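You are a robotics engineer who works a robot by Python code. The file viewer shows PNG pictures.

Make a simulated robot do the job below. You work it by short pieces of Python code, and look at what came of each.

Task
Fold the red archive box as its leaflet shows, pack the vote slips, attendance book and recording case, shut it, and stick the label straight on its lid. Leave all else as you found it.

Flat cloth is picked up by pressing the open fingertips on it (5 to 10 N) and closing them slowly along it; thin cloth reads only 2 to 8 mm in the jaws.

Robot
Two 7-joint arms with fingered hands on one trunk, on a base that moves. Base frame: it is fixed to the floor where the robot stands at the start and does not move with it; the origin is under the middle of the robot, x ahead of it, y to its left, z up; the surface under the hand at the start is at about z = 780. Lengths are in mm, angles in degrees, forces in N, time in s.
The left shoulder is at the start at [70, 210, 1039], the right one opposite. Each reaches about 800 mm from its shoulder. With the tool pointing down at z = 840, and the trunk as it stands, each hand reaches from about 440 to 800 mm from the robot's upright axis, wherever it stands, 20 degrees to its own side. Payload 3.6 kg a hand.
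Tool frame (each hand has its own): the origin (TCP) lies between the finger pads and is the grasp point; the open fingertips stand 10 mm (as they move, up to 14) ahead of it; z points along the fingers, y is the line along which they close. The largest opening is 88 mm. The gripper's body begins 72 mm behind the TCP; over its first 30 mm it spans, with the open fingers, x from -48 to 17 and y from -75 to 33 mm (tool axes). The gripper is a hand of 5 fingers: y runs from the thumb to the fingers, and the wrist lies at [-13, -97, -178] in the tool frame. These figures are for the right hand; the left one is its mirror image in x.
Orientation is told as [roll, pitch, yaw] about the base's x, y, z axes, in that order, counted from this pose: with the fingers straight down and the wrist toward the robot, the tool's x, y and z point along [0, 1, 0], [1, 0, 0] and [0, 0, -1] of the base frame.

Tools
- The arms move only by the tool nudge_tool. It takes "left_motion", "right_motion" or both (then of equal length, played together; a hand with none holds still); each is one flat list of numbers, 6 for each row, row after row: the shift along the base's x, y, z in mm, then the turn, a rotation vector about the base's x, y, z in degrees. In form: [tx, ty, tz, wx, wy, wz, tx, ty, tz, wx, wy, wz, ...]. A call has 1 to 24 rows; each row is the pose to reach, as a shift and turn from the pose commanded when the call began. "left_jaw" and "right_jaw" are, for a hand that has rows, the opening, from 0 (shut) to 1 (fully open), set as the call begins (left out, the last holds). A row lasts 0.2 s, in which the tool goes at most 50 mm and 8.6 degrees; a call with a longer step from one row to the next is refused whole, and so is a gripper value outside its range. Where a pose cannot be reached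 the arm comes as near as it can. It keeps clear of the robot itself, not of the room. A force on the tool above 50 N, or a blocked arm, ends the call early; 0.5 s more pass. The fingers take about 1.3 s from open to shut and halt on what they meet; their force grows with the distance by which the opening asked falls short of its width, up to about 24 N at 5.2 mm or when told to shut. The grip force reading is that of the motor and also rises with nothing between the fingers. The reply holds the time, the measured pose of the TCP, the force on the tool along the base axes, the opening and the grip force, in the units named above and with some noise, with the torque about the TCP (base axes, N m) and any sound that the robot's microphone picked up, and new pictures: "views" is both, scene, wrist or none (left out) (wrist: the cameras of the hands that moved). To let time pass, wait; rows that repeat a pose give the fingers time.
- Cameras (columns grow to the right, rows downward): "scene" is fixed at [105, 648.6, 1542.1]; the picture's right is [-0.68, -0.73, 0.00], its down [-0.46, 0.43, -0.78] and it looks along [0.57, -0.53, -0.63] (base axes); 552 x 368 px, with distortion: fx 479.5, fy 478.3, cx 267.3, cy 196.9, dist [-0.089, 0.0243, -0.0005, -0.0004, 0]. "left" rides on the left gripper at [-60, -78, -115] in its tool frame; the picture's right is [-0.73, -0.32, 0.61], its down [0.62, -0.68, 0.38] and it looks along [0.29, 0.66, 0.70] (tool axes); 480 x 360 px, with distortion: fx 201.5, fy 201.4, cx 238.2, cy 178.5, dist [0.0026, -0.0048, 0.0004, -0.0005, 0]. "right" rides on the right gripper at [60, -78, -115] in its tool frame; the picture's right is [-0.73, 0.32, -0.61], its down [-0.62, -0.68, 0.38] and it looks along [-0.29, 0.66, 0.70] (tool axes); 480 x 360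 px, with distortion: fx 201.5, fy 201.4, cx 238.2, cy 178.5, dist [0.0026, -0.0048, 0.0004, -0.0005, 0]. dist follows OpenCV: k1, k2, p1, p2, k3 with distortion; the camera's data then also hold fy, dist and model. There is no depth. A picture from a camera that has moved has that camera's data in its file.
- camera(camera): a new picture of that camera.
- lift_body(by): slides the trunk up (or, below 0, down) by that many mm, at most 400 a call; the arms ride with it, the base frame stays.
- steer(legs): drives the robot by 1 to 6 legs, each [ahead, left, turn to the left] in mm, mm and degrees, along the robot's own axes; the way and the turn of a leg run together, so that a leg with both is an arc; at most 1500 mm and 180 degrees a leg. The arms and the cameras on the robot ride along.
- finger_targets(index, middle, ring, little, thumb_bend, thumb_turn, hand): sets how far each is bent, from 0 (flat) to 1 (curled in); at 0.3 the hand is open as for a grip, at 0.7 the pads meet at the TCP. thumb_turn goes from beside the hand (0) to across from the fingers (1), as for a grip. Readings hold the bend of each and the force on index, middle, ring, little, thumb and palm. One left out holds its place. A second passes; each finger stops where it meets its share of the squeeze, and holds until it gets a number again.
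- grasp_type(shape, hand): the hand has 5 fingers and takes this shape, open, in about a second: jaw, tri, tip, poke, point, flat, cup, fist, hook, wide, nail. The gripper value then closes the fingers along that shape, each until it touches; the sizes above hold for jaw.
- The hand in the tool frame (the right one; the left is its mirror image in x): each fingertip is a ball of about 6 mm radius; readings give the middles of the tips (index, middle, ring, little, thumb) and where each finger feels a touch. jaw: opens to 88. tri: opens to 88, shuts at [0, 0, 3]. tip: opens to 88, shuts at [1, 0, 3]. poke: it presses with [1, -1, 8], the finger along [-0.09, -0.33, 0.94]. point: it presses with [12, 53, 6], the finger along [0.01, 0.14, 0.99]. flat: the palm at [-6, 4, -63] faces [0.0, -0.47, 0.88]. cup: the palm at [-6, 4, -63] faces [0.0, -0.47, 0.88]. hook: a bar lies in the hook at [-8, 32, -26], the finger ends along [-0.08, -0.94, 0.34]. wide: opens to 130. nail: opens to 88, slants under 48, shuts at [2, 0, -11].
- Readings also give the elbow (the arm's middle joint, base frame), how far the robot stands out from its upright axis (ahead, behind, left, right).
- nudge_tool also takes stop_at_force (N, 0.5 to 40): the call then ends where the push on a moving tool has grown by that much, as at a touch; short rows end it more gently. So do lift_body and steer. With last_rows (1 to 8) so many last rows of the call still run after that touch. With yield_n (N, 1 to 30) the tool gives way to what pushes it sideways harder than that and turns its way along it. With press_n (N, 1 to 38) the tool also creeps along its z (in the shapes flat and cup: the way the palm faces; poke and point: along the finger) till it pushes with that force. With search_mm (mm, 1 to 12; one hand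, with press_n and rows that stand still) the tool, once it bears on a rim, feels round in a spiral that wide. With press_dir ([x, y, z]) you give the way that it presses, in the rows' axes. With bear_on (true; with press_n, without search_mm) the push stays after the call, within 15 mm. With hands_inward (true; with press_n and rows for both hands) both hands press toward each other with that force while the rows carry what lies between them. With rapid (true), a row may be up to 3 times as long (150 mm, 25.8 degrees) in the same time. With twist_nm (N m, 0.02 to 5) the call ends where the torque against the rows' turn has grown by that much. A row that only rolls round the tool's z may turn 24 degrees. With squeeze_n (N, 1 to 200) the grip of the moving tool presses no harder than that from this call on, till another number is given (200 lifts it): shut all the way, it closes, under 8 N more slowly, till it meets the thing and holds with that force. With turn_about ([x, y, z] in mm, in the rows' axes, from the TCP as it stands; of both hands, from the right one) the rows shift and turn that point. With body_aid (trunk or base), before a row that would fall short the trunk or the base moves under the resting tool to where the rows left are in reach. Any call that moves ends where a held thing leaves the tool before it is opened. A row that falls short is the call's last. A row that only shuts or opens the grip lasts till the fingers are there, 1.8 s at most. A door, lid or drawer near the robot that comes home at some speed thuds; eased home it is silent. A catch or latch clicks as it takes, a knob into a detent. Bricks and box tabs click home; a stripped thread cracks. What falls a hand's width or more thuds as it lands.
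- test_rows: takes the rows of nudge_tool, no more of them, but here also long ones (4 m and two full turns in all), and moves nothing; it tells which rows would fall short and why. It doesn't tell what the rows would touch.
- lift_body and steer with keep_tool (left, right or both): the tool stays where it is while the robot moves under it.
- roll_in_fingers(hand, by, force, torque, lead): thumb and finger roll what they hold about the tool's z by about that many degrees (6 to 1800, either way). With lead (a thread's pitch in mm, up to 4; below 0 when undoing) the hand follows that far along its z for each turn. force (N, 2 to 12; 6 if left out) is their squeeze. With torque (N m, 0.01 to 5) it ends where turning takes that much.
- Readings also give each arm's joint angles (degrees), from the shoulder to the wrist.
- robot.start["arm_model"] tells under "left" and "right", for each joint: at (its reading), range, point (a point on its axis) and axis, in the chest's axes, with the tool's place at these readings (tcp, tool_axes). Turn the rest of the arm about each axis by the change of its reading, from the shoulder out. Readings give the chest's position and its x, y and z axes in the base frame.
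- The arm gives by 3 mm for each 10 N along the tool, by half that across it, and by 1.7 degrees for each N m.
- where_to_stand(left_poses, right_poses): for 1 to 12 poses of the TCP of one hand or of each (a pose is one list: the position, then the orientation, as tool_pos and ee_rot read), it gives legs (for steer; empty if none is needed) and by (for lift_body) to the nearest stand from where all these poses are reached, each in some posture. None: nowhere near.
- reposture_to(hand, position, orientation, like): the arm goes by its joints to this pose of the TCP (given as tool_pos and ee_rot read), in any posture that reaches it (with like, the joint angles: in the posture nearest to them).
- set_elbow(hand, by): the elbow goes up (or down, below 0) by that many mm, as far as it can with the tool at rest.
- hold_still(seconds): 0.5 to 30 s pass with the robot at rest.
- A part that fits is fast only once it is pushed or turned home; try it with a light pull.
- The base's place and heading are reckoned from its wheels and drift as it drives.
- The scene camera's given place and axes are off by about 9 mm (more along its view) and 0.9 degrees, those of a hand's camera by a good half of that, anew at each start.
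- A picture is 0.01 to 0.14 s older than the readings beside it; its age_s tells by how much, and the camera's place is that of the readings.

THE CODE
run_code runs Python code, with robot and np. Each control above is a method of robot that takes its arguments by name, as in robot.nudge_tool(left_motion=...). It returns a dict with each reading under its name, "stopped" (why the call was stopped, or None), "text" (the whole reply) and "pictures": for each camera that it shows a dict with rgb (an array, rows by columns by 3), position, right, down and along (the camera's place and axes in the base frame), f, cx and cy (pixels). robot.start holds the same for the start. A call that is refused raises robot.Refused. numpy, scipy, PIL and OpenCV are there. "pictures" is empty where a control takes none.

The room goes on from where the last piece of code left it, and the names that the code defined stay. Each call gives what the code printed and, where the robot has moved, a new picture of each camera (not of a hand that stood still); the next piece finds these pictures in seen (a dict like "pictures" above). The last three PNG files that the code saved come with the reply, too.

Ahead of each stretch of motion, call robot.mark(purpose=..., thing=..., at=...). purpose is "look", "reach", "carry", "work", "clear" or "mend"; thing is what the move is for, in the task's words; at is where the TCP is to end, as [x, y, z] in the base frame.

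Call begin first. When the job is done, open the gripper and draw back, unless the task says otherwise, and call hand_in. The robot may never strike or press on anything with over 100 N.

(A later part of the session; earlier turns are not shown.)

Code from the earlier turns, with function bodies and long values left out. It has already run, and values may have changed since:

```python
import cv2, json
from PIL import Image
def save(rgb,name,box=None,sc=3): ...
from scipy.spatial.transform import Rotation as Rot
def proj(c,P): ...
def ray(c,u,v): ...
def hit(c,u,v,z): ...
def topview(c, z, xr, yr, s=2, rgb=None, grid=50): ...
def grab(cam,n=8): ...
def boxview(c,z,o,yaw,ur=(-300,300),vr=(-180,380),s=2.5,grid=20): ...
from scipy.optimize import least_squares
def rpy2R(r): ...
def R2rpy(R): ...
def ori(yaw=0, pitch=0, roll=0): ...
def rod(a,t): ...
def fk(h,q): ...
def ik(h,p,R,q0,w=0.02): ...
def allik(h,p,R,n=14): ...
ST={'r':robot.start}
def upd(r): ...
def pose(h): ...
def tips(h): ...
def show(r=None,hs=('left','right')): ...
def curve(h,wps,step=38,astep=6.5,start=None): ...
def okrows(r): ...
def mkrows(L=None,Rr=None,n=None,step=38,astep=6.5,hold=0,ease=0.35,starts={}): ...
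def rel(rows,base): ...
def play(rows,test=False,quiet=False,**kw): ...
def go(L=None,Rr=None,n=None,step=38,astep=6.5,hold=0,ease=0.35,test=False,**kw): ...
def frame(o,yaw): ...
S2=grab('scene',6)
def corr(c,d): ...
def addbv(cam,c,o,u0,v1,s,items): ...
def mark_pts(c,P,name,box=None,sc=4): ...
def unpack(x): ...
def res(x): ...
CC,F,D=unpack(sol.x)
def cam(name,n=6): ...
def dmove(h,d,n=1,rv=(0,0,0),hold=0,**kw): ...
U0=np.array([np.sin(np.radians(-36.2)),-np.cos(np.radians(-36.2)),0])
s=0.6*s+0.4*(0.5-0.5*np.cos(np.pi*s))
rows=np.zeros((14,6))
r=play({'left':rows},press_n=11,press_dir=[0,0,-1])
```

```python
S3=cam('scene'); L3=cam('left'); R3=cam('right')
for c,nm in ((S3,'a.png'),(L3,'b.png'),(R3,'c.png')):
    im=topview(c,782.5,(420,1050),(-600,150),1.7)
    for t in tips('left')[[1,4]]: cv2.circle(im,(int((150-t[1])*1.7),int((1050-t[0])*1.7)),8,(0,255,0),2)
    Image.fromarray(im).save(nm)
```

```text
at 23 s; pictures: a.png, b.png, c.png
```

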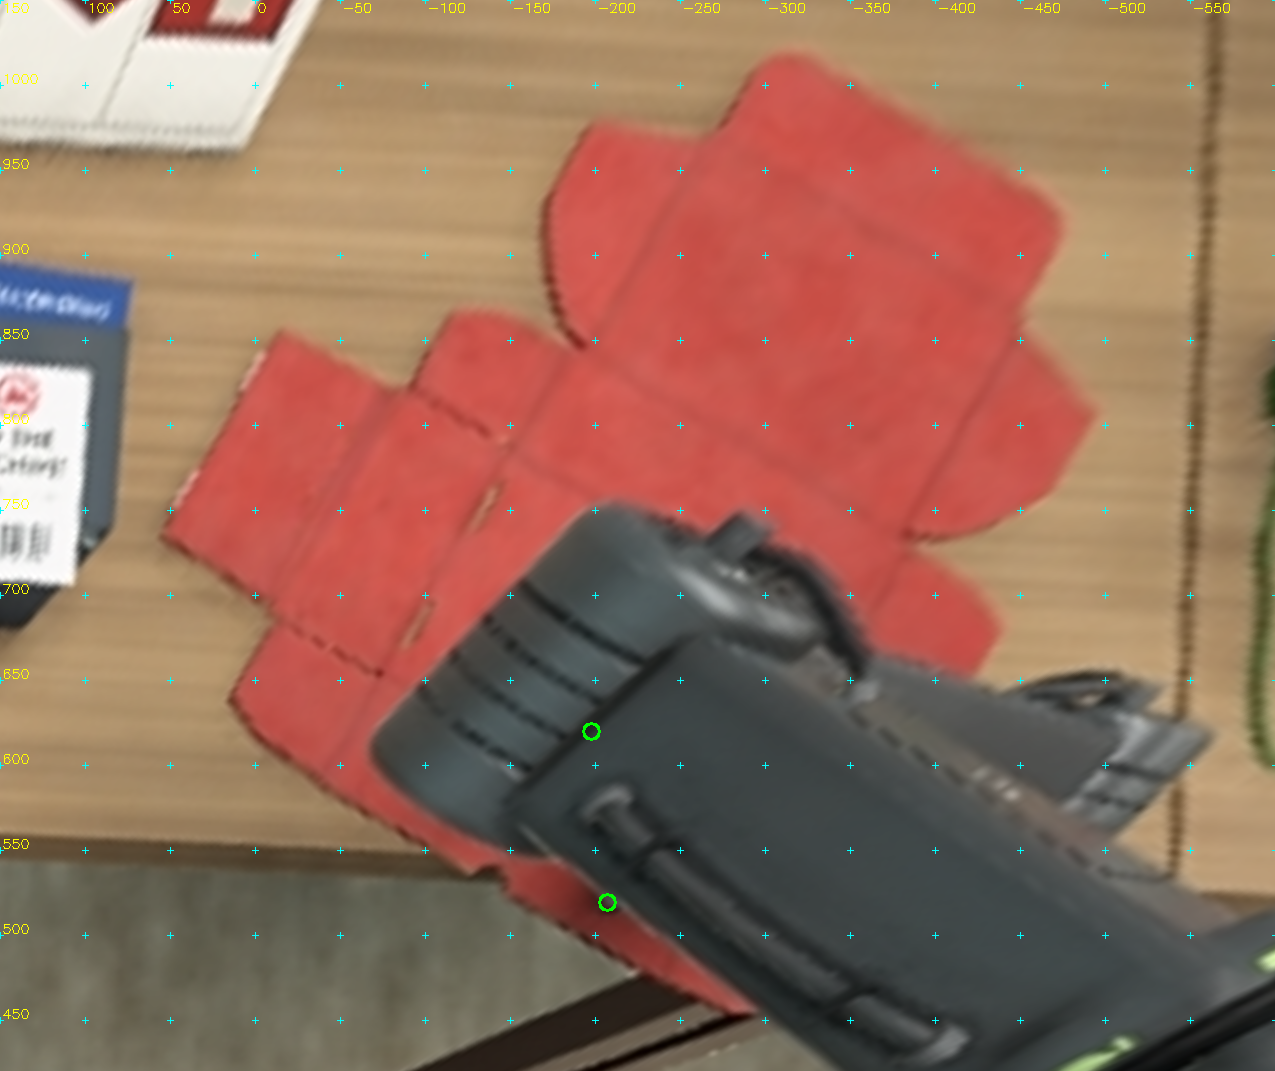

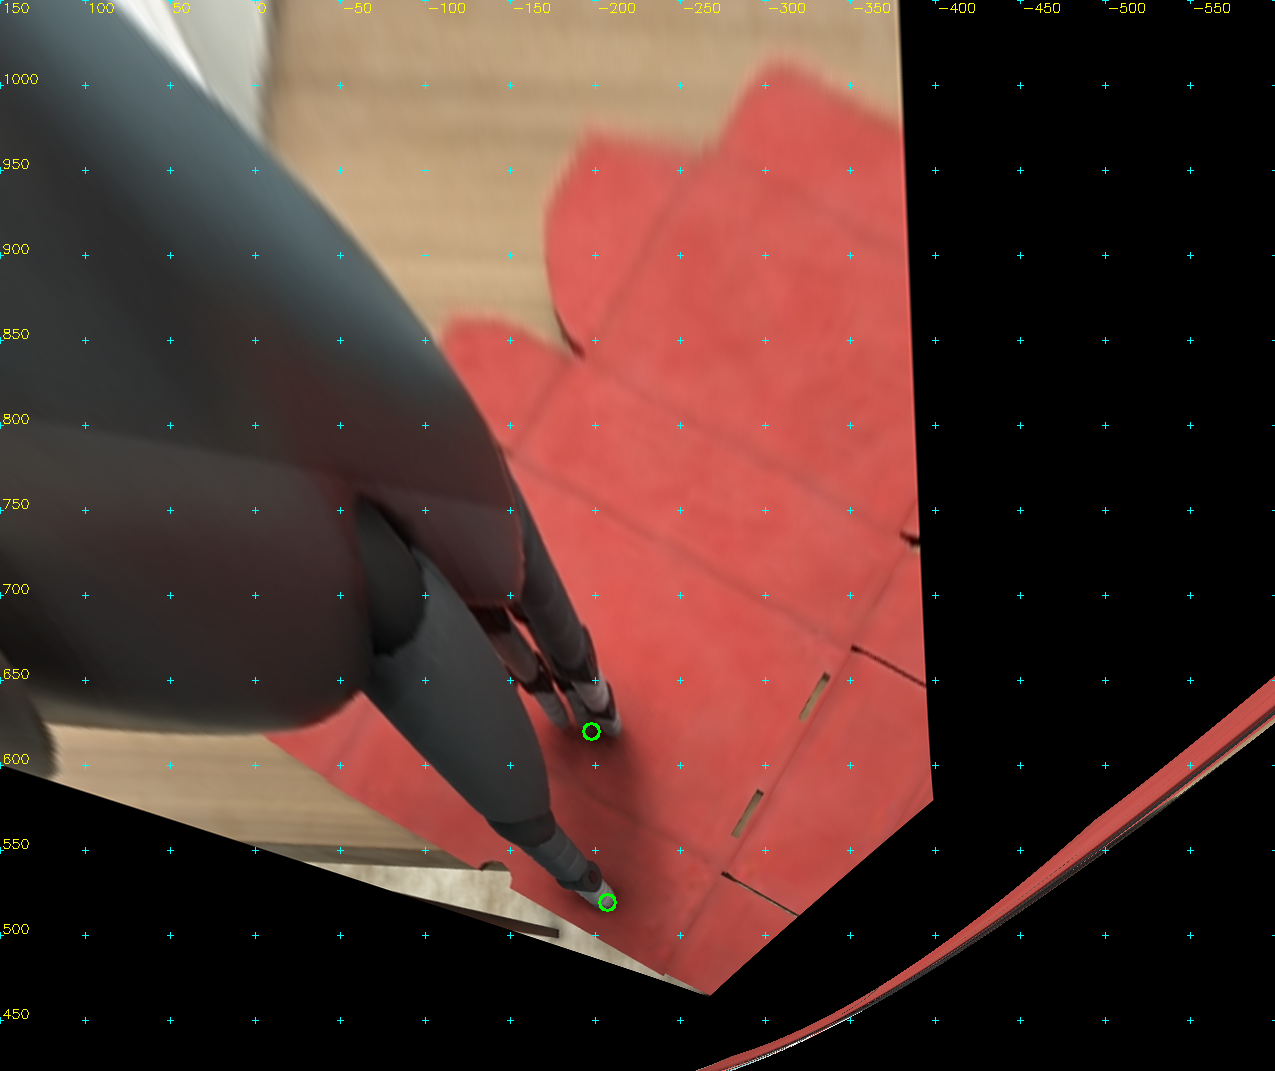

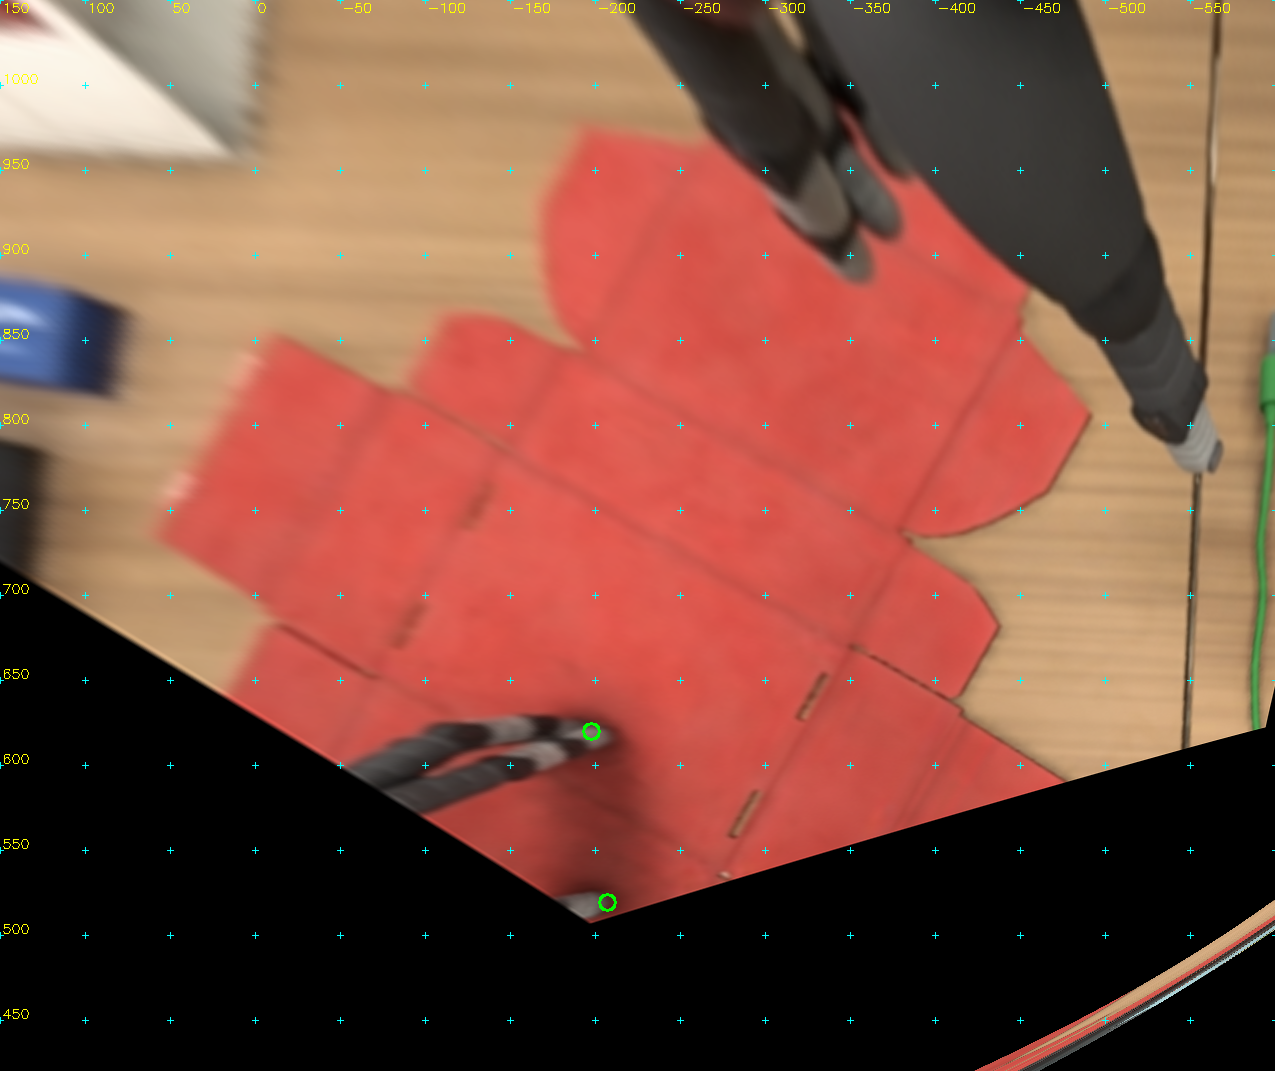

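```python
robot.mark(purpose='mend',thing='turn the red archive box blank about a fingertip',at=[600,-465,810])
r=upd(robot.grasp_type(shape='flat',hand='right')); print(r['right_fingertips'],r['right_bend'])
Rf=cam('right',3); Sf=cam('scene',3)
a=cv2.resize(Rf['rgb'],None,fx=2,fy=2,interpolation=cv2.INTER_CUBIC); b=cv2.resize(Sf['rgb'][10:100,380:480],None,fx=8,fy=8,interpolation=cv2.INTER_CUBIC)
Image.fromarray(np.hstack([a,b])).save('a.png')
```

```text
[[10.3, 80.1, -18.9], [-9.2, 87.8, -13.6], [-27.1, 79.0, -16.1], [-45.3, 59.8, -25.2], [41.8, 42.2, -37.4]] [0.0, 0.02, 0.04, 0.07, 0.34, 0.19]
at 24 s; pictures: scene, right, a.png
```

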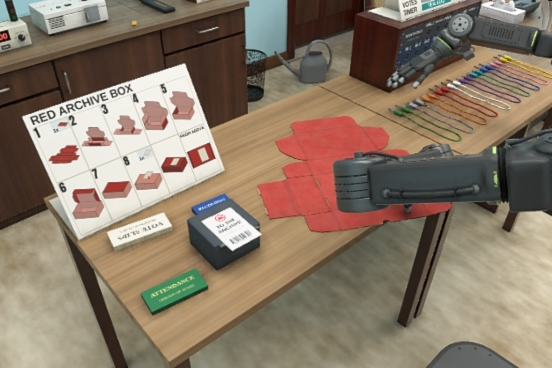

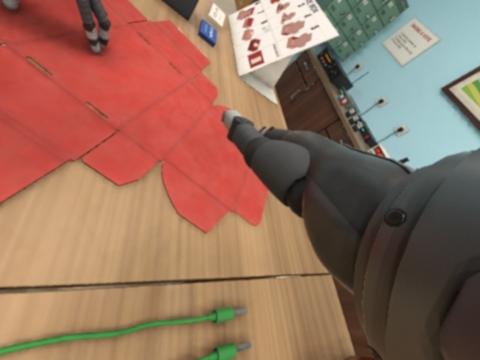

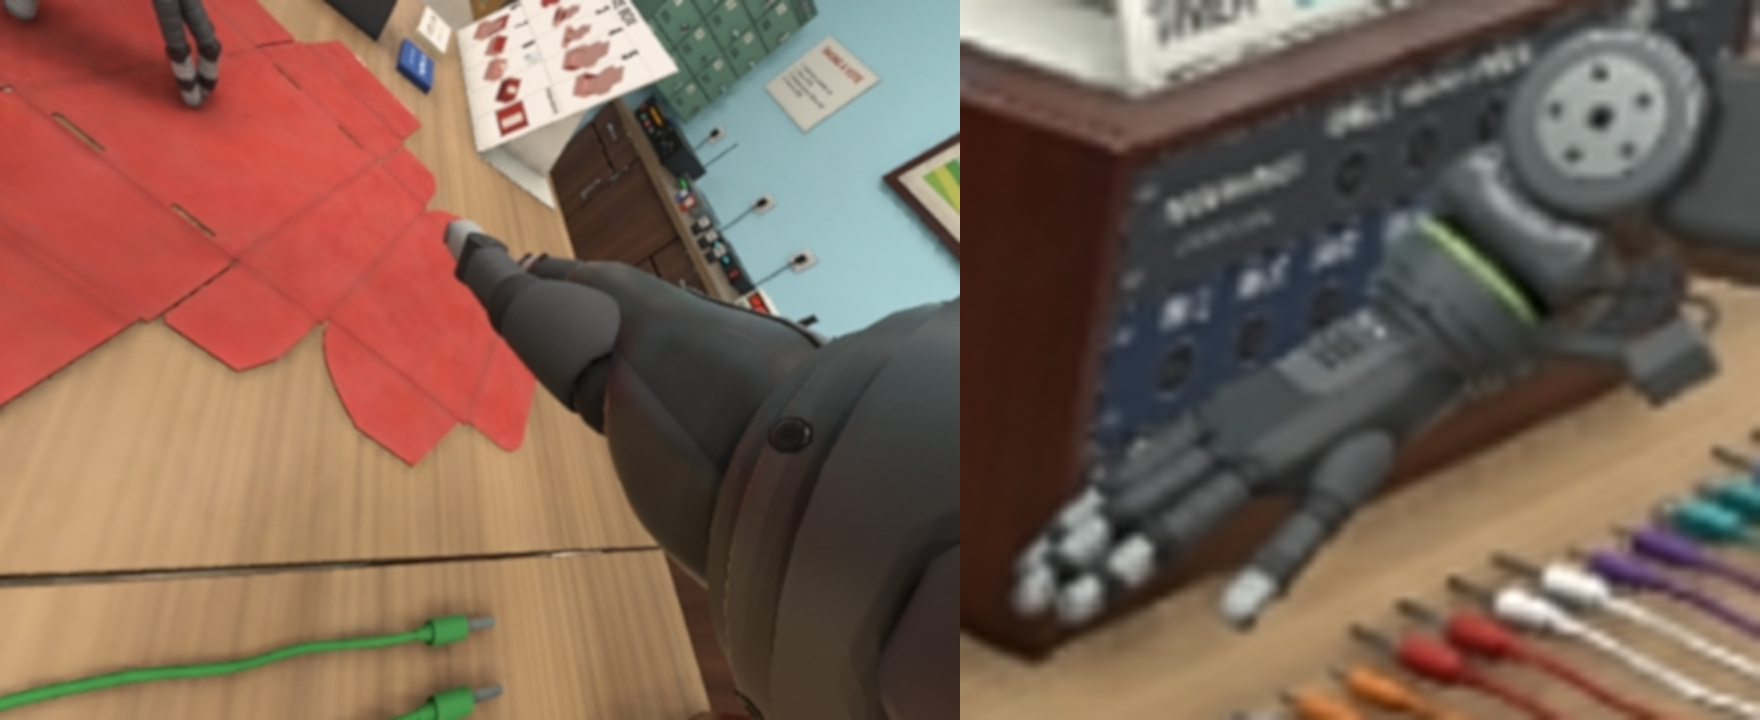

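```python
def tcp_for(P,R,t): return np.asarray(P,float)-R@np.asarray(t,float)
FM=np.array([-9.2,87.8,-13.6]); JML=np.array([8.6,50.1,3.2])
B1=frame((662.6,-211.2,782.6),-30.2)
Rr_=ori(60,-12); Pp=B1(166,58,0)
Rl_=ori(-30,-12)
pl,Rl0=pose('left')
Lw=[(pl+[10,5,35],ori(-8,0)),(tcp_for(B1(-215,80,45),Rl_,JML),Rl_),(tcp_for(B1(-215,86,8),Rl_,JML),Rl_)]
Rw=[(tcp_for(Pp+[0,0,50],Rr_,FM),Rr_),(tcp_for(Pp+[0,0,10],Rr_,FM),Rr_)]
go(Lw,Rw,test=True)
go(Lw,Rw)
print(tips('left').round(1),tips('right').round(1))
```

```text
12 rows; every row is in reach
left fingertips at the last pose, as now bent (base frame): [[835.0, -80.0, 788.0], [843.0, -68.0, 786.0], [850.0, -56.0, 790.0], [858.0, -46.0, 806.0], [753.0, -30.0, 810.0]]
right fingertips at the last pose, as now bent (base frame): [[609.0, -378.0, 800.0], [628.0, -382.0, 794.0], [640.0, -398.0, 798.0], [646.0, -421.0, 810.0], [565.0, -391.0, 825.0]]
t 27.7 stopped: None
  left [798.4, -49.6, 800.9] [-0.1, 12.0, -30.1] F [-0.3, 0.9, 2.9] w 87.9 ff [0.0, 2.6, 0.1, 0.0, 0.1, 0.1] q [75.0, 21.0, -98.0, 42.0, 95.0, -46.0, -10.0]
  right [577.0, -454.9, 798.2] [-0.2, 12.2, 59.8] F [0.5, -0.2, 1.1] w 0.2 ff [0.1, 0.0, 0.0, 0.0, 0.0, 0.0] q [63.0, 62.0, -89.0, 106.0, 78.0, -48.0, -17.0]
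  > left joints allow a turn about the tool's z of: [10.0, -70.0]
  > right joints allow a turn about the tool's z of: [70.0, -100.0]
[[837.  -77.5 789.1]
 [843.2 -66.2 787.4]
 [852.1 -54.9 790.9]
 [860.4 -44.9 806.4]
 [755.5 -24.6 810.3]] [[ 610.  -377.1  801.8]
 [ 631.  -381.7  794.8]
 [ 643.1 -396.6  800. ]
 [ 651.8 -416.6  815.9]
 [ 574.4 -391.2  827.6]]
at 28 s; pictures: scene, right, left
```

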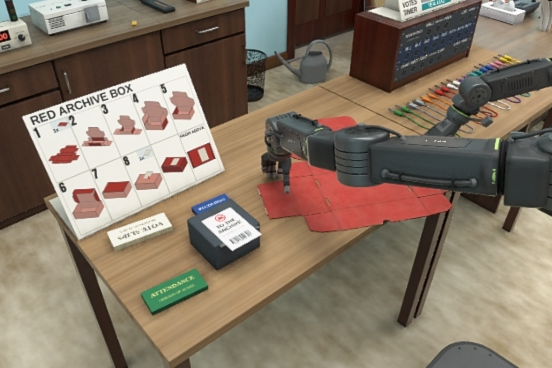

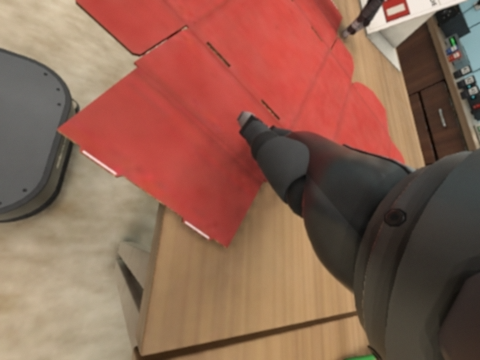

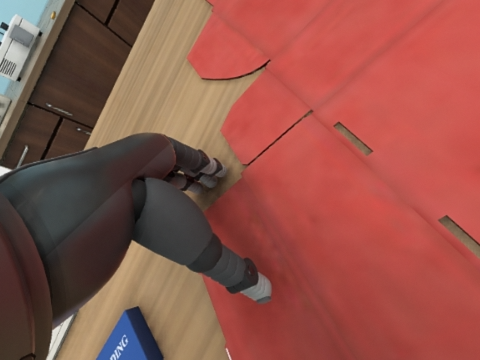

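```python
robot.mark(purpose='work',thing='turn the red archive box blank square to the table edge',at=[620,-5,801])
r=dmove('right',(0,0,-6),n=2,hold=2,press_n=4,press_dir=[0,0,-1],bear_on=True)
Pv=tips('right')[1]; print(Pv)
pl,Rl0=pose('left')
n=14; s=np.arange(1,n+1)/n; s=0.6*s+0.4*(0.5-0.5*np.cos(np.pi*s))
rows=np.zeros((n,6)); rows[:,5]=28.9*s
d=pl-Pv; d[2]=0
for i in range(n): rows[i,:3]=Rot.from_euler('z',rows[i,5],degrees=True).apply(d)-d
play({'left':rows},test=True)
r=play({'left':rows},press_n=2.5,press_dir=[0,0,-1]); show(hs=('right',))
```

```text
t 28.8 stopped: None
  right [574.8, -455.7, 789.4] [-0.3, 11.8, 59.8] F [0.3, -1.0, 2.7] w 0.2 ff [0.1, 2.7, 0.0, 0.0, 0.0, 0.0] q [62.0, 62.0, -89.0, 105.0, 77.0, -46.0, -17.0]
  > right joints allow a turn about the tool's z of: [70.0, -100.0]
[ 628.38844276 -381.73400146  788.23816416]
14 rows; every row is in reach
left fingertips at the last pose, as now bent (base frame): [[662.0, -17.0, 788.0], [663.0, -3.0, 787.0], [664.0, 11.0, 790.0], [665.0, 24.0, 806.0], [565.0, -10.0, 810.0]]
t 32.4 stopped: None
  left [616.0, -8.5, 801.5] [0.1, 11.7, -1.4] F [2.1, 0.6, 3.8] w 87.8 ff [0.0, 4.4, 0.0, 0.1, 0.0, 0.0] q [77.0, 54.0, -106.0, 108.0, 47.0, -56.0, 70.0]
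  > left joints allow a turn about the tool's z of: [110.0, -100.0]
t 32.4 stopped: None
  right [575.0, -454.3, 787.3] [-0.4, 11.5, 59.9] F [-0.4, 0.1, 3.8] w 0.2 ff [0.0, 4.3, 0.0, 0.0, 0.1, 0.1] q [62.0, 62.0, -89.0, 105.0, 78.0, -46.0, -18.0]
  > left joints allow a turn about the tool's z of: [110.0, -100.0]
at 32 s; pictures: scene, right, left
```

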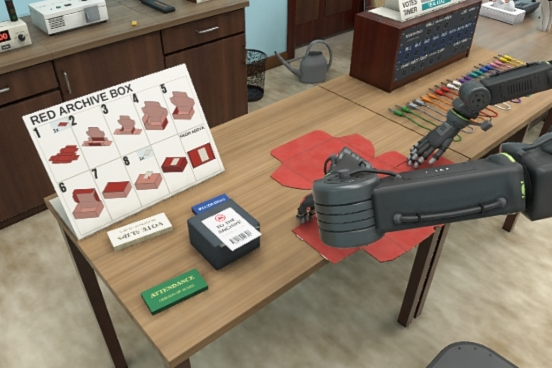

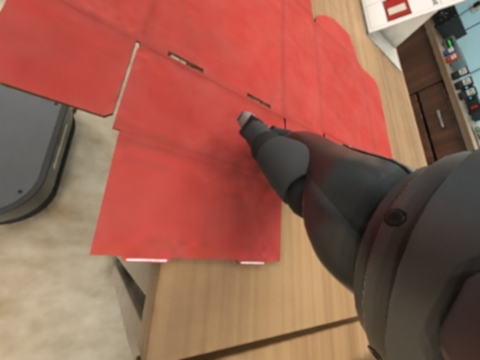

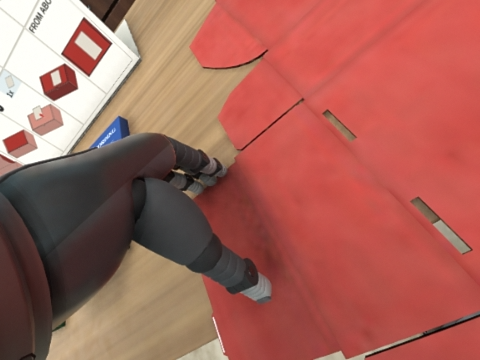

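```python
# articulated model, box frame (u right, v back, z up), hinges on the card's mid-plane
A_,AE,B_,H_=118.5,115.0,76.0,73.0
def hinge(p,ax,deg):
    T=np.eye(4); R=rod(np.array(ax,float),np.radians(deg)); T[:3,:3]=R; T[:3,3]=np.array(p)-R@np.array(p,float); return T
def mir(P,s): return [(s*a,b) for a,b in P]
ANG0=dict(front=0,back=0,lid=0,tuck=0,eFL=0,eFR=0,eBL=0,eBR=0,oL=0,oR=0,iL=0,iR=0,dL=0,dR=0)
def panels(ang):
    a=dict(ANG0); a.update(ang); out={}
    I=np.eye(4); out['base']=(I,[(-A_,-B_),(A_,-B_),(A_,B_),(-A_,B_)])
    Tf=hinge((0,-B_,0),(-1,0,0),a['front']); Tb=hinge((0,B_,0),(1,0,0),a['back'])
    out['front']=(Tf,[(-AE,-B_),(AE,-B_),(AE,-149),(10,-149),(7,-142),(0,-139),(-7,-142),(-10,-149),(-AE,-149)])
    out['back']=(Tb,[(-AE,B_),(AE,B_),(AE,149),(-AE,149)])
    Tl=Tb@hinge((0,149,0),(1,0,0),a['lid']); out['lid']=(Tl,[(-108.4,149),(108.4,149),(108.4,294),(-108.4,294)])
    Tt=Tl@hinge((0,294,0),(1,0,0),a['tuck']); out['tuck']=(Tt,[(-103,294),(103,294),(103,345),(99,355),(89,359),(-89,359),(-99,355),(-103,345)])
    for s,k in ((1,'R'),(-1,'L')):
        ear=[(AE,78),(183,78),(187.3,82),(187.3,130.5),(162,142),(AE,146)]
        out['eB'+k]=(Tb@hinge((s*AE,0,0),(0,-s,0),a['eB'+k]),mir(ear,s))
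        out['eF'+k]=(Tf@hinge((s*AE,0,0),(0,-s,0),a['eF'+k]),mir([(x,-y) for x,y in ear],s))
        To=hinge((s*A_,0,0),(0,-s,0),a['o'+k]); out['o'+k]=(To,mir([(A_,-76.5),(192.7,-76.5),(192.7,76.5),(A_,76.5)],s))
        Ts=To@hinge((s*192.7,0,0),(0,-s,0),a['i'+k]/2); Ti=Ts@hinge((s*199,0,0),(0,-s,0),a['i'+k]/2)
        out['i'+k]=(Ti,mir([(199,-72.5),(269.5,-70),(269.5,70),(199,72.5)],s))
        out['d'+k]=(Tl@hinge((s*108.4,0,0),(0,-s,0),a['d'+k]),mir([(108.4,151),(120,153),(133,160),(148,175),(161,193),(171.7,212),(171.7,265),(108.4,287)],s))
        for vv,nm in ((39.8,'B'),(-39.8,'F')): out['slot'+k+nm]=(I,mir([(110,vv-15.5),(114.5,vv-15.5),(114.5,vv+15.5),(110,vv+15.5)],s))
    return out
def boxT(o,yaw,tilt=0):
    a=np.radians(yaw); T=np.eye(4); T[:3,:3]=np.array([[np.sin(a),np.cos(a),0],[-np.cos(a),np.sin(a),0],[0,0,1]]); T[:3,3]=o
    return T@hinge((0,-35,0),(1,0,0),tilt)
def ppt(T,ang,name,u,v,w=0): return (T@panels(ang)[name][0]@np.array([u,v,w,1.]))[:3]
def overlay(c,T,ang,sc=2,box=None,only=None,pts=None):
    box=box or (0,0,c['rgb'].shape[1],c['rgb'].shape[0])
    im=cv2.resize(c['rgb'][box[1]:box[3],box[0]:box[2]],None,fx=sc,fy=sc,interpolation=cv2.INTER_CUBIC)
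    def okp(P):
        d=P-c['position']; z=d@c['along']; return (z>5)&(np.linalg.norm(d,axis=1)<z*2.0)
    for k,(M,P) in panels(ang).items():
        if only and k not in only: continue
        P=np.array(P+[P[0]]); Q=np.vstack([np.linspace(P[i],P[i+1],max(2,int(np.linalg.norm(P[i+1]-P[i])/4))) for i in range(len(P)-1)])
        W=(T@M@np.c_[Q,np.zeros(len(Q)),np.ones(len(Q))].T).T[:,:3]
        for (u,v),ok in zip(proj(c,W),okp(W)):
            if ok: cv2.circle(im,(int((u+.5-box[0])*sc),int((v+.5-box[1])*sc)),1,(0,255,255) if k[0] not in 'ed' else (255,255,0),-1)
    if pts is not None:
        for u,v in proj(c,pts): cv2.drawMarker(im,(int((u+.5-box[0])*sc),int((v+.5-box[1])*sc)),(0,255,0),cv2.MARKER_CROSS,10,1)
    return im
V={}
def look(n=4):
    for k in ('scene','left','right'): V[k]=cam(k,n)
def ov(T,ang,which=('left','right','scene'),sc=2,sbox=(240,90,480,280),**kw):
    for k,nm in zip(which,'abc'):
        Image.fromarray(overlay(V[k],T,ang,sc=4 if k=='scene' else sc,box=sbox if k=='scene' else None,**kw)).save(nm+'.png')
def fit(obs,T0,ang0,free=(),pose_free=True,tilt_free=False):
    # obs: (cam, panel, u, v, px, py);  T0=(x,y,z,yaw,tilt)
    free=list(free)
    def un(x):
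        a=dict(ang0); a.update(dict(zip(free,x[4:])))
        return (x[0],x[1],T0[2],x[2],x[3]),a
    x0=np.r_[T0[0],T0[1],T0[3],T0[4],[ang0.get(k,0) for k in free]]
    def f(x):
        t,a=un(x); T=boxT(t[:3],t[3],t[4]); Pn=panels(a); r=[]
        for c,k,u,v,px,py in obs:
            c=V[c] if isinstance(c,str) else c
            r+=list(proj(c,(T@Pn[k][0]@[u,v,0,1])[:3])[0]-(px,py))
        w=np.r_[[0.02 if pose_free else 30]*3,0.01 if tilt_free else 30,[0.005]*len(free)]
        return np.r_[r,(x-x0)*w]
    s=least_squares(f,x0,loss='soft_l1'); t,a=un(s.x)
    print('pose',np.round(t,1),{k:round(float(a[k]),1) for k in free},'res',s.fun[:2*len(obs)].round(1)); return t,a
def BT(t): return boxT(t[:3],t[3],t[4])
look()
obs=[('left','base',-112.2,39.8,339.5,124),('left','base',-112.2,-39.8,441,224),('right','base',112.2,39.8,259,101),('right','base',112.2,-39.8,185.5,62),('right','iR',269.5,-70,91,254),('right','iR',269.5,70,280,261)]
bp,ang=fit(obs,(579,-215,782.3,-2.7,0),{})
ov(BT(bp),ang)
```

```text
pose [ 581.5 -215.9  782.3   -3.3   -0. ] {} res [-0.7  0.7  0.2 -0.6  0.6 -1.7  0.7 -1.  -1.1  2.1  2.2 -0.4]
at 32 s; pictures: a.png, b.png, c.png
```

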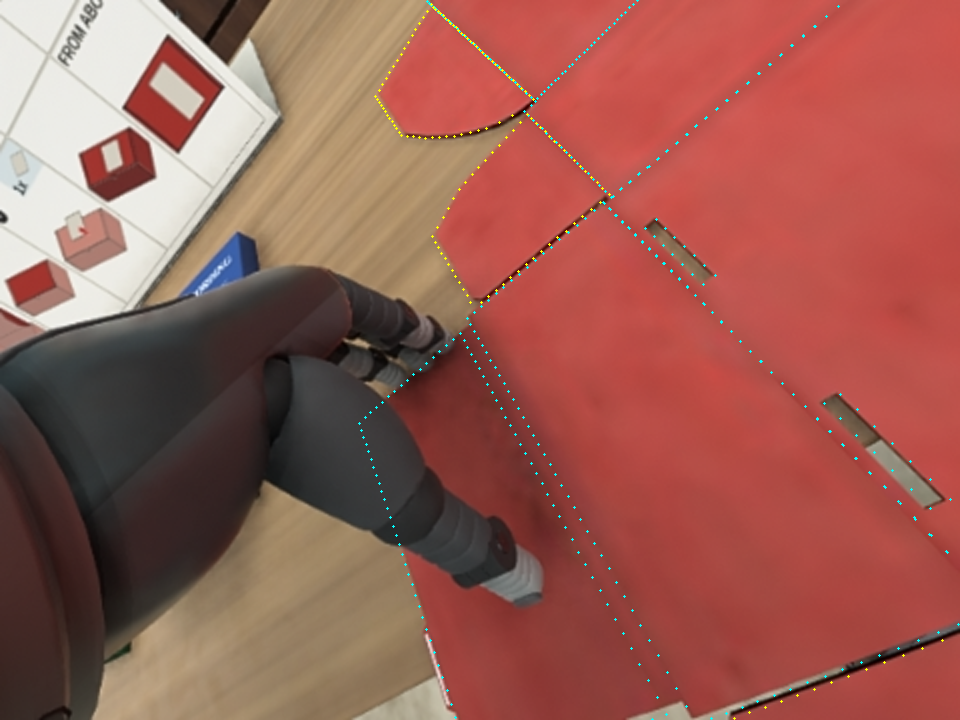

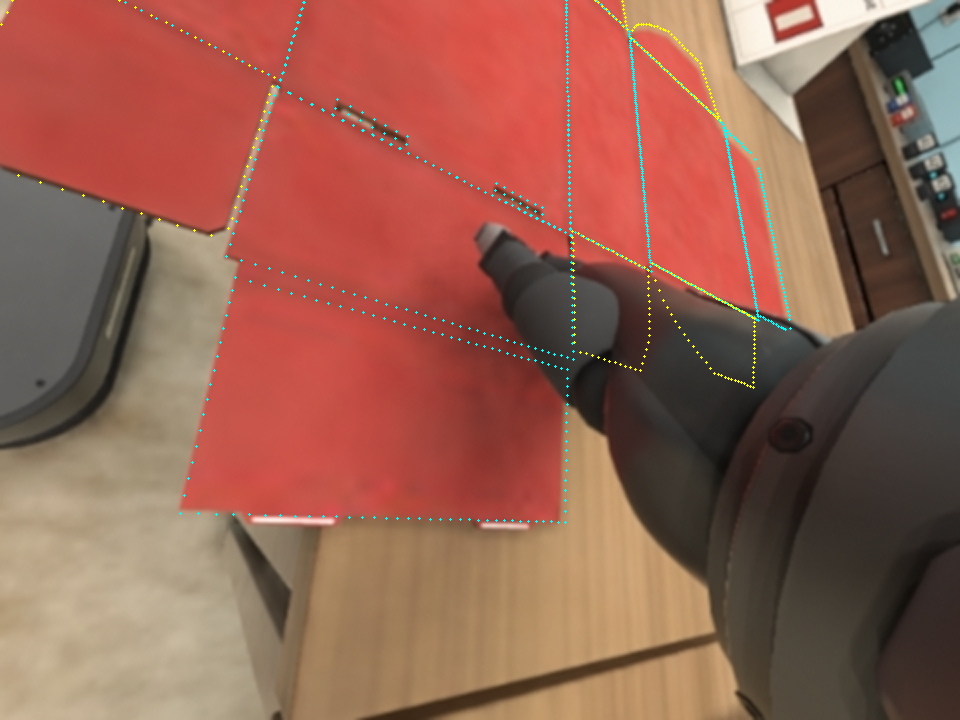

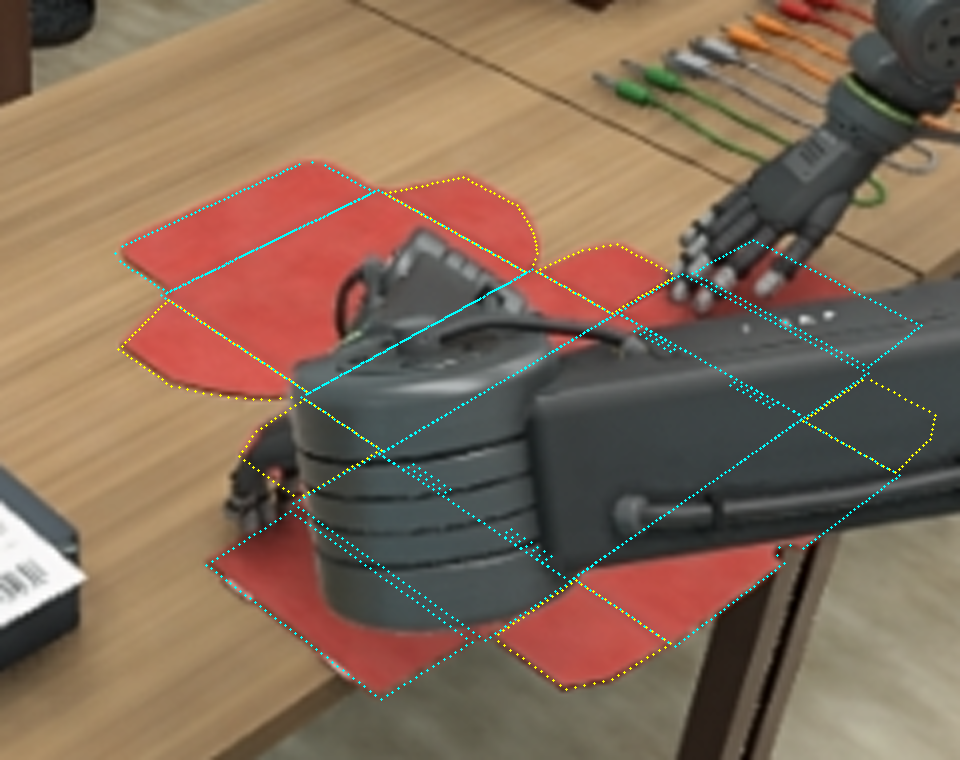

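```python
def cpose(h):
    p,R=pose(h); F=np.array(ST['r'][h+'_ft_force'])
    if np.linalg.norm(F)>2.0: p=p-F*np.array([0.2,0.2,0.37])
    return p,R
_curve=curve
def curve(h,wps,step=38,astep=6.5,start=None): return _curve(h,wps,step,astep,start if start is not None else cpose(h))
B=frame(bp[:3],bp[3]); YW=bp[3]
THL=np.array([0.7,-49.7,0.7])
Rl_=ori(YW-40,1.9)
pT=tcp_for(B(-60,-65,0),Rl_,THL); pT[2]=790.6
pl,_=pose('left'); pr,_=pose('right')
Rr_=ori(80,12)
Lw=[(pl+[3,-5,30],ori(-6,-9)),(pT+[0,10,32],Rl_),(pT+[0,0,4],Rl_)]
Rw=[(pr+[5,-5,30],ori(62,-8)),(tcp_for(B(200,180,40),Rr_,FM),Rr_),(tcp_for(B(205,185,22),Rr_,FM),Rr_)]
robot.mark(purpose='reach',thing='base panel and lid of the red archive box',at=pT.tolist())
go(Lw,Rw,test=True)
go(Lw,Rw,quiet=True)
p,_=pose('left')
r=dmove('left',pT-p,n=2,hold=1); show(hs=('right',))
print(tips('left').round(1),tips('right').round(1))
```

```text
10 rows; right hand would fall short: row 9, 10 (row 9: the arm is stretched; short by 3.0 mm and 0.0 degrees; the last pose is in reach with the trunk moved by -50.0 mm; with body_aid the robot looks for a place from which the rows are in reach)
left fingertips at the last pose, as now bent (base frame): [[589.0, -226.0, 793.0], [599.0, -216.0, 792.0], [608.0, -205.0, 795.0], [615.0, -194.0, 811.0], [519.0, -154.0, 792.0]]
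right fingertips at the last pose, as now bent (base frame): [[735.0, -436.0, 810.0], [755.0, -431.0, 808.0], [772.0, -441.0, 809.0], [787.0, -463.0, 818.0], [705.0, -468.0, 822.0]]
t 36.8 stopped: None
  left [554.8, -186.2, 790.4] [0.0, -1.4, -42.8] F [0.0, -0.8, 1.5] w 87.4 ff [0.0, 0.5, 0.1, 0.0, 1.6, 0.1] q [70.0, 39.0, -108.0, 117.0, 26.0, -47.0, 61.0]
  > left joints allow a turn about the tool's z of: [40.0, -40.0]
t 36.8 stopped: None
  right [727.2, -507.8, 789.2] [0.3, -11.5, 79.9] F [0.6, 0.0, -1.0] w 0.2 ff [0.0, 0.1, 0.1, 0.1, 0.0, 0.0] q [65.0, 27.0, -76.0, 16.0, 132.0, -79.0, -108.0]
  > left joints allow a turn about the tool's z of: [40.0, -40.0]
[[ 587.8 -224.2  789.6]
 [ 597.4 -212.8  788.7]
 [ 606.7 -203.9  792.1]
 [ 614.3 -193.5  807.7]
 [ 517.8 -151.8  788.1]] [[ 730.1 -431.8  826.3]
 [ 751.  -426.7  822.5]
 [ 768.1 -437.9  824.2]
 [ 782.3 -459.   833.5]
 [ 700.4 -465.1  838. ]]
at 37 s; pictures: scene, right, left
```

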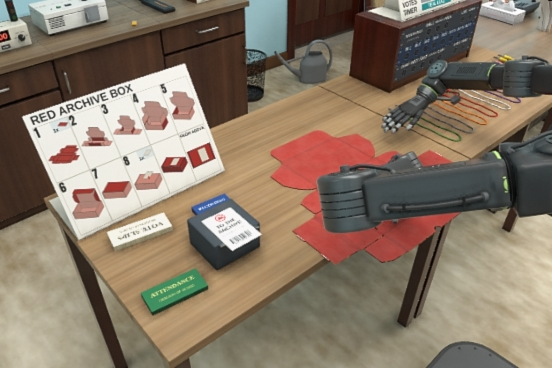

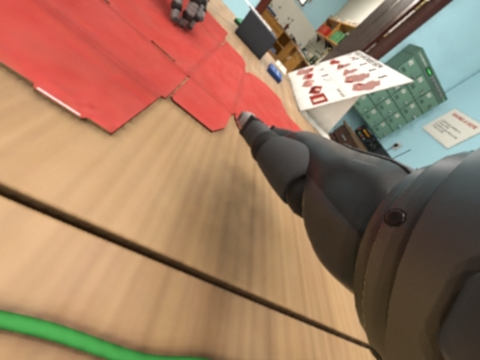

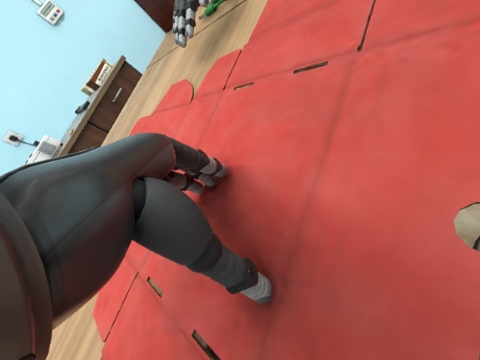

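```python
def safe(rows):
    N=len(next(iter(rows.values()))); idx=np.unique(np.linspace(0,N-1,min(N,24)).round().astype(int))
    r=robot.test_rows(**{h+'_motion':v[idx].round(2).ravel().tolist() for h,v in rows.items()})
    if 'every row is in reach' not in r['text']: raise RuntimeError(r['text'])
    return rows
def GO(L=None,Rr=None,n=None,step=38,astep=6.5,hold=0,ease=0.35,**kw): return play(safe(mkrows(L,Rr,n,step,astep,hold,ease)),**kw)
def arc_rows(h,center,axis,deg,n,ease=0.4):
    p,_=pose(h); s=np.arange(1,n+1)/n; s=(1-ease)*s+ease*(0.5-0.5*np.cos(np.pi*s)); rows=np.zeros((n,6))
    for i in range(n):
        rv=np.array(axis)*deg*s[i]; rows[i,3:]=rv; rows[i,:3]=Rot.from_rotvec(rv,degrees=True).apply(p-center)-(p-center)
    return rows
UU=B(1,0)-B(0,0); VV=B(0,1)-B(0,0)
robot.mark(purpose='work',thing='rock the base panel to raise the back wall',at=[552,-186,794])
r=play(safe({'left':arc_rows('left',B(0,-38,-2),UU,15,6)}))
look(3); ov(boxT(bp[:3],bp[3],15),{'back':-20})
```

```text
t 38.6 stopped: None
  left [551.6, -186.3, 793.9] [9.4, -12.7, -44.0] F [-1.8, 0.8, 2.4] w 83.3 ff [0.0, 0.0, 0.0, 0.0, 3.4, 0.0] q [60.0, 42.0, -104.0, 122.0, 0.0, -53.0, 67.0]
  > left joints allow a turn about the tool's z of: [60.0, -30.0]
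at 39 s; pictures: scene, left, a.png, b.png, c.png
```

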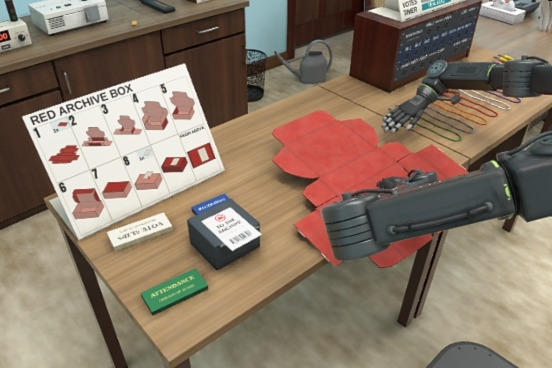

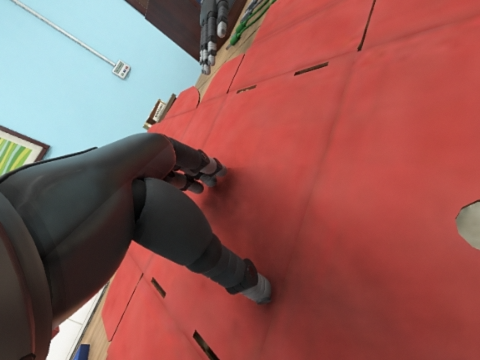

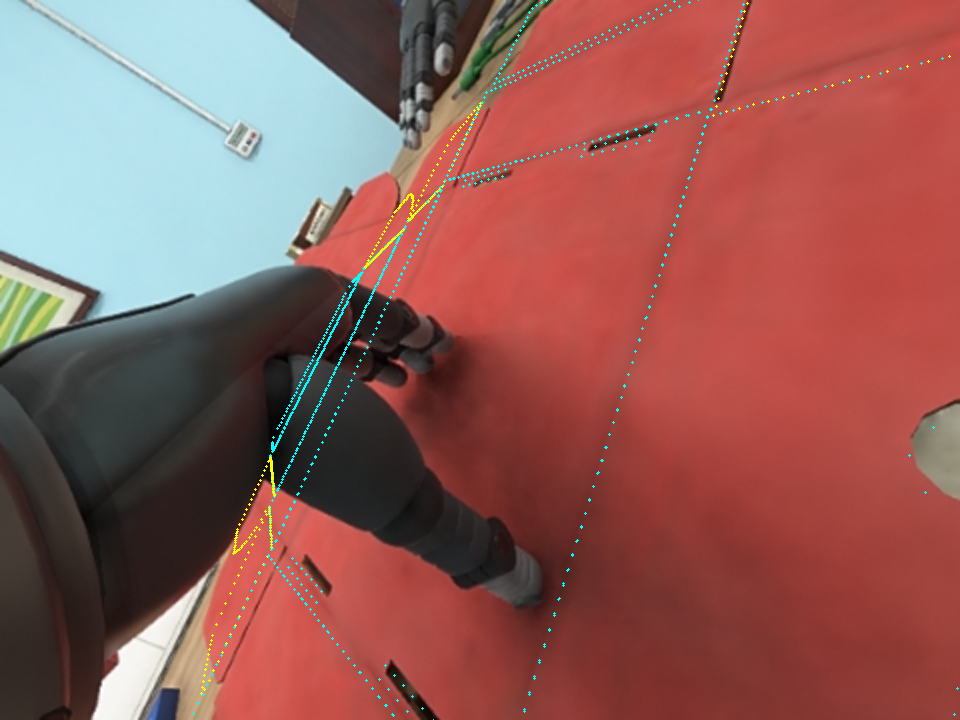

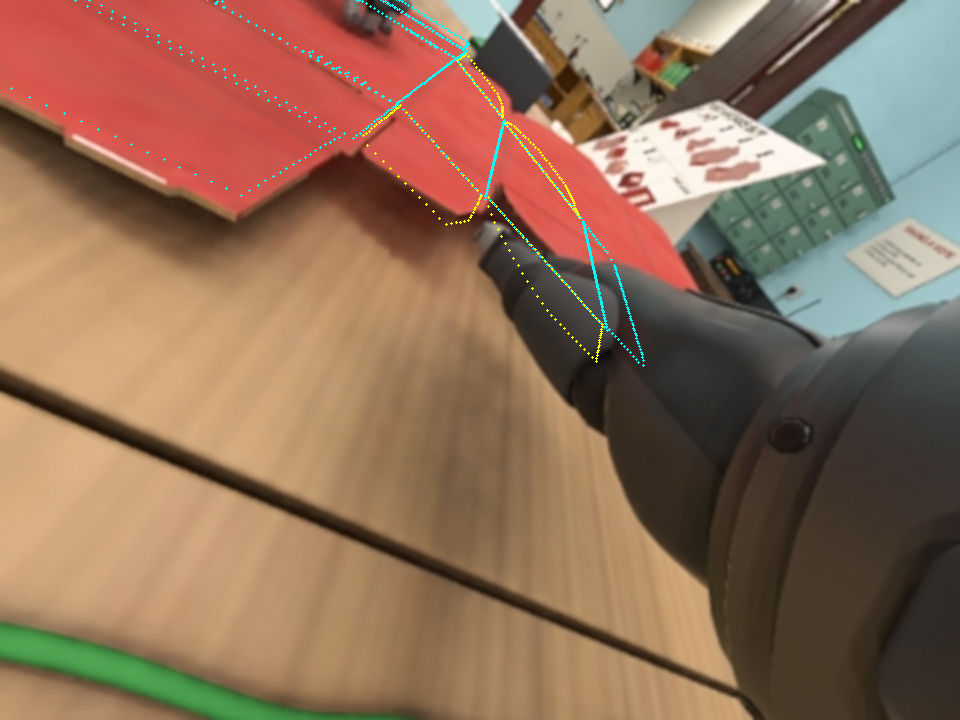

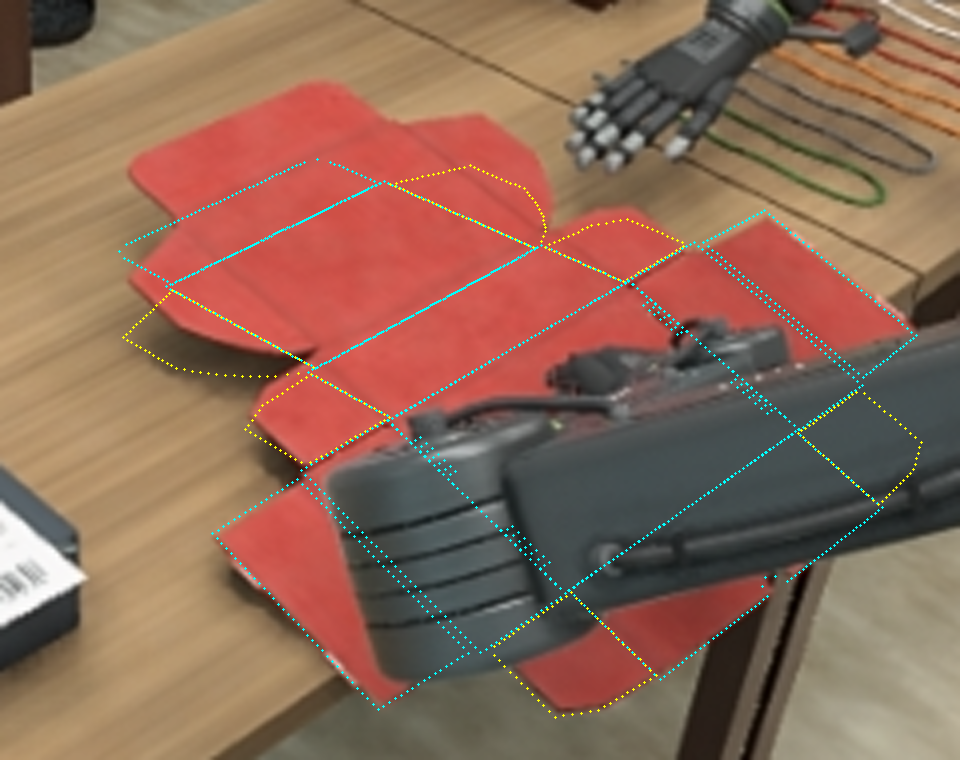

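```python
def sideview(c,p,R,x,s=4,yr=(-170,110),zr=(-250,30)):
    H=int((zr[1]-zr[0])*s); W=int((yr[1]-yr[0])*s)
    zz,yy=np.meshgrid(zr[0]+np.arange(H)/s,yr[0]+np.arange(W)/s,indexing='ij')
    P=p+np.stack([np.full(yy.size,x),yy.ravel(),zz.ravel()],1)@R.T
    uv=proj(c,P).astype(np.float32)
    im=cv2.remap(c['rgb'],uv[:,0].reshape(H,W),uv[:,1].reshape(H,W),cv2.INTER_CUBIC)
    for z in range(-240,30,20):
        cv2.putText(im,str(z),(2,int((z-zr[0])*s)),0,0.45,(255,255,0),1)
        for y in range(-160,110,20): cv2.circle(im,(int((y-yr[0])*s),int((z-zr[0])*s)),1,(0,255,255),-1)
    for y in range(-160,110,20): cv2.putText(im,str(y),(int((y-yr[0])*s)-10,12),0,0.45,(255,255,0),1)
    return im
pS=np.array([730.0,-519.7,929.5]); RS=rpy2R([0.1,-4.9,60.0])
Image.fromarray(sideview(corr(S2,CC['scene']),pS,RS,5)).save('a.png')
Image.fromarray(sideview(Sf,pS,RS,8)).save('b.png')
obs=[('scene','dL',-171.7,265,240+129/4,90+281/4),('scene','dR',171.7,265,240+482/4,90+113/4),('scene','iL',-269.5,70,240+212/4,90+537/4),('scene','iR',269.5,70,240+768/4,90+212/4),('scene','iL',-269.5,-70,240+379/4,90+709/4),('scene','eBL',-187.3,130.5,240+249/4,90+418/4),('left','base',112.2,39.8,246,89),('left','base',112.2,-39.8,311,69),('left','base',-112.2,39.8,158.5,288),('scene','tuck',-99,355,240+131/4,90+166/4)]
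bt,at=fit(obs,(*bp[:4],15),{},free=['back','lid'],tilt_free=True)
```

```text
pose [ 578.4 -217.5  782.3   -3.7   11.3] {'back': -2.1, 'lid': 2.1} res [-0.1 -0.2  0.3  0.2  0.1  0.2 -0.3  1.3  0.3 -0.9 -0.3  0.   0.1 -0.
  0.  -0.4 -0.8 -0.  -1.  -0.1]
at 39 s; pictures: a.png, b.png
```

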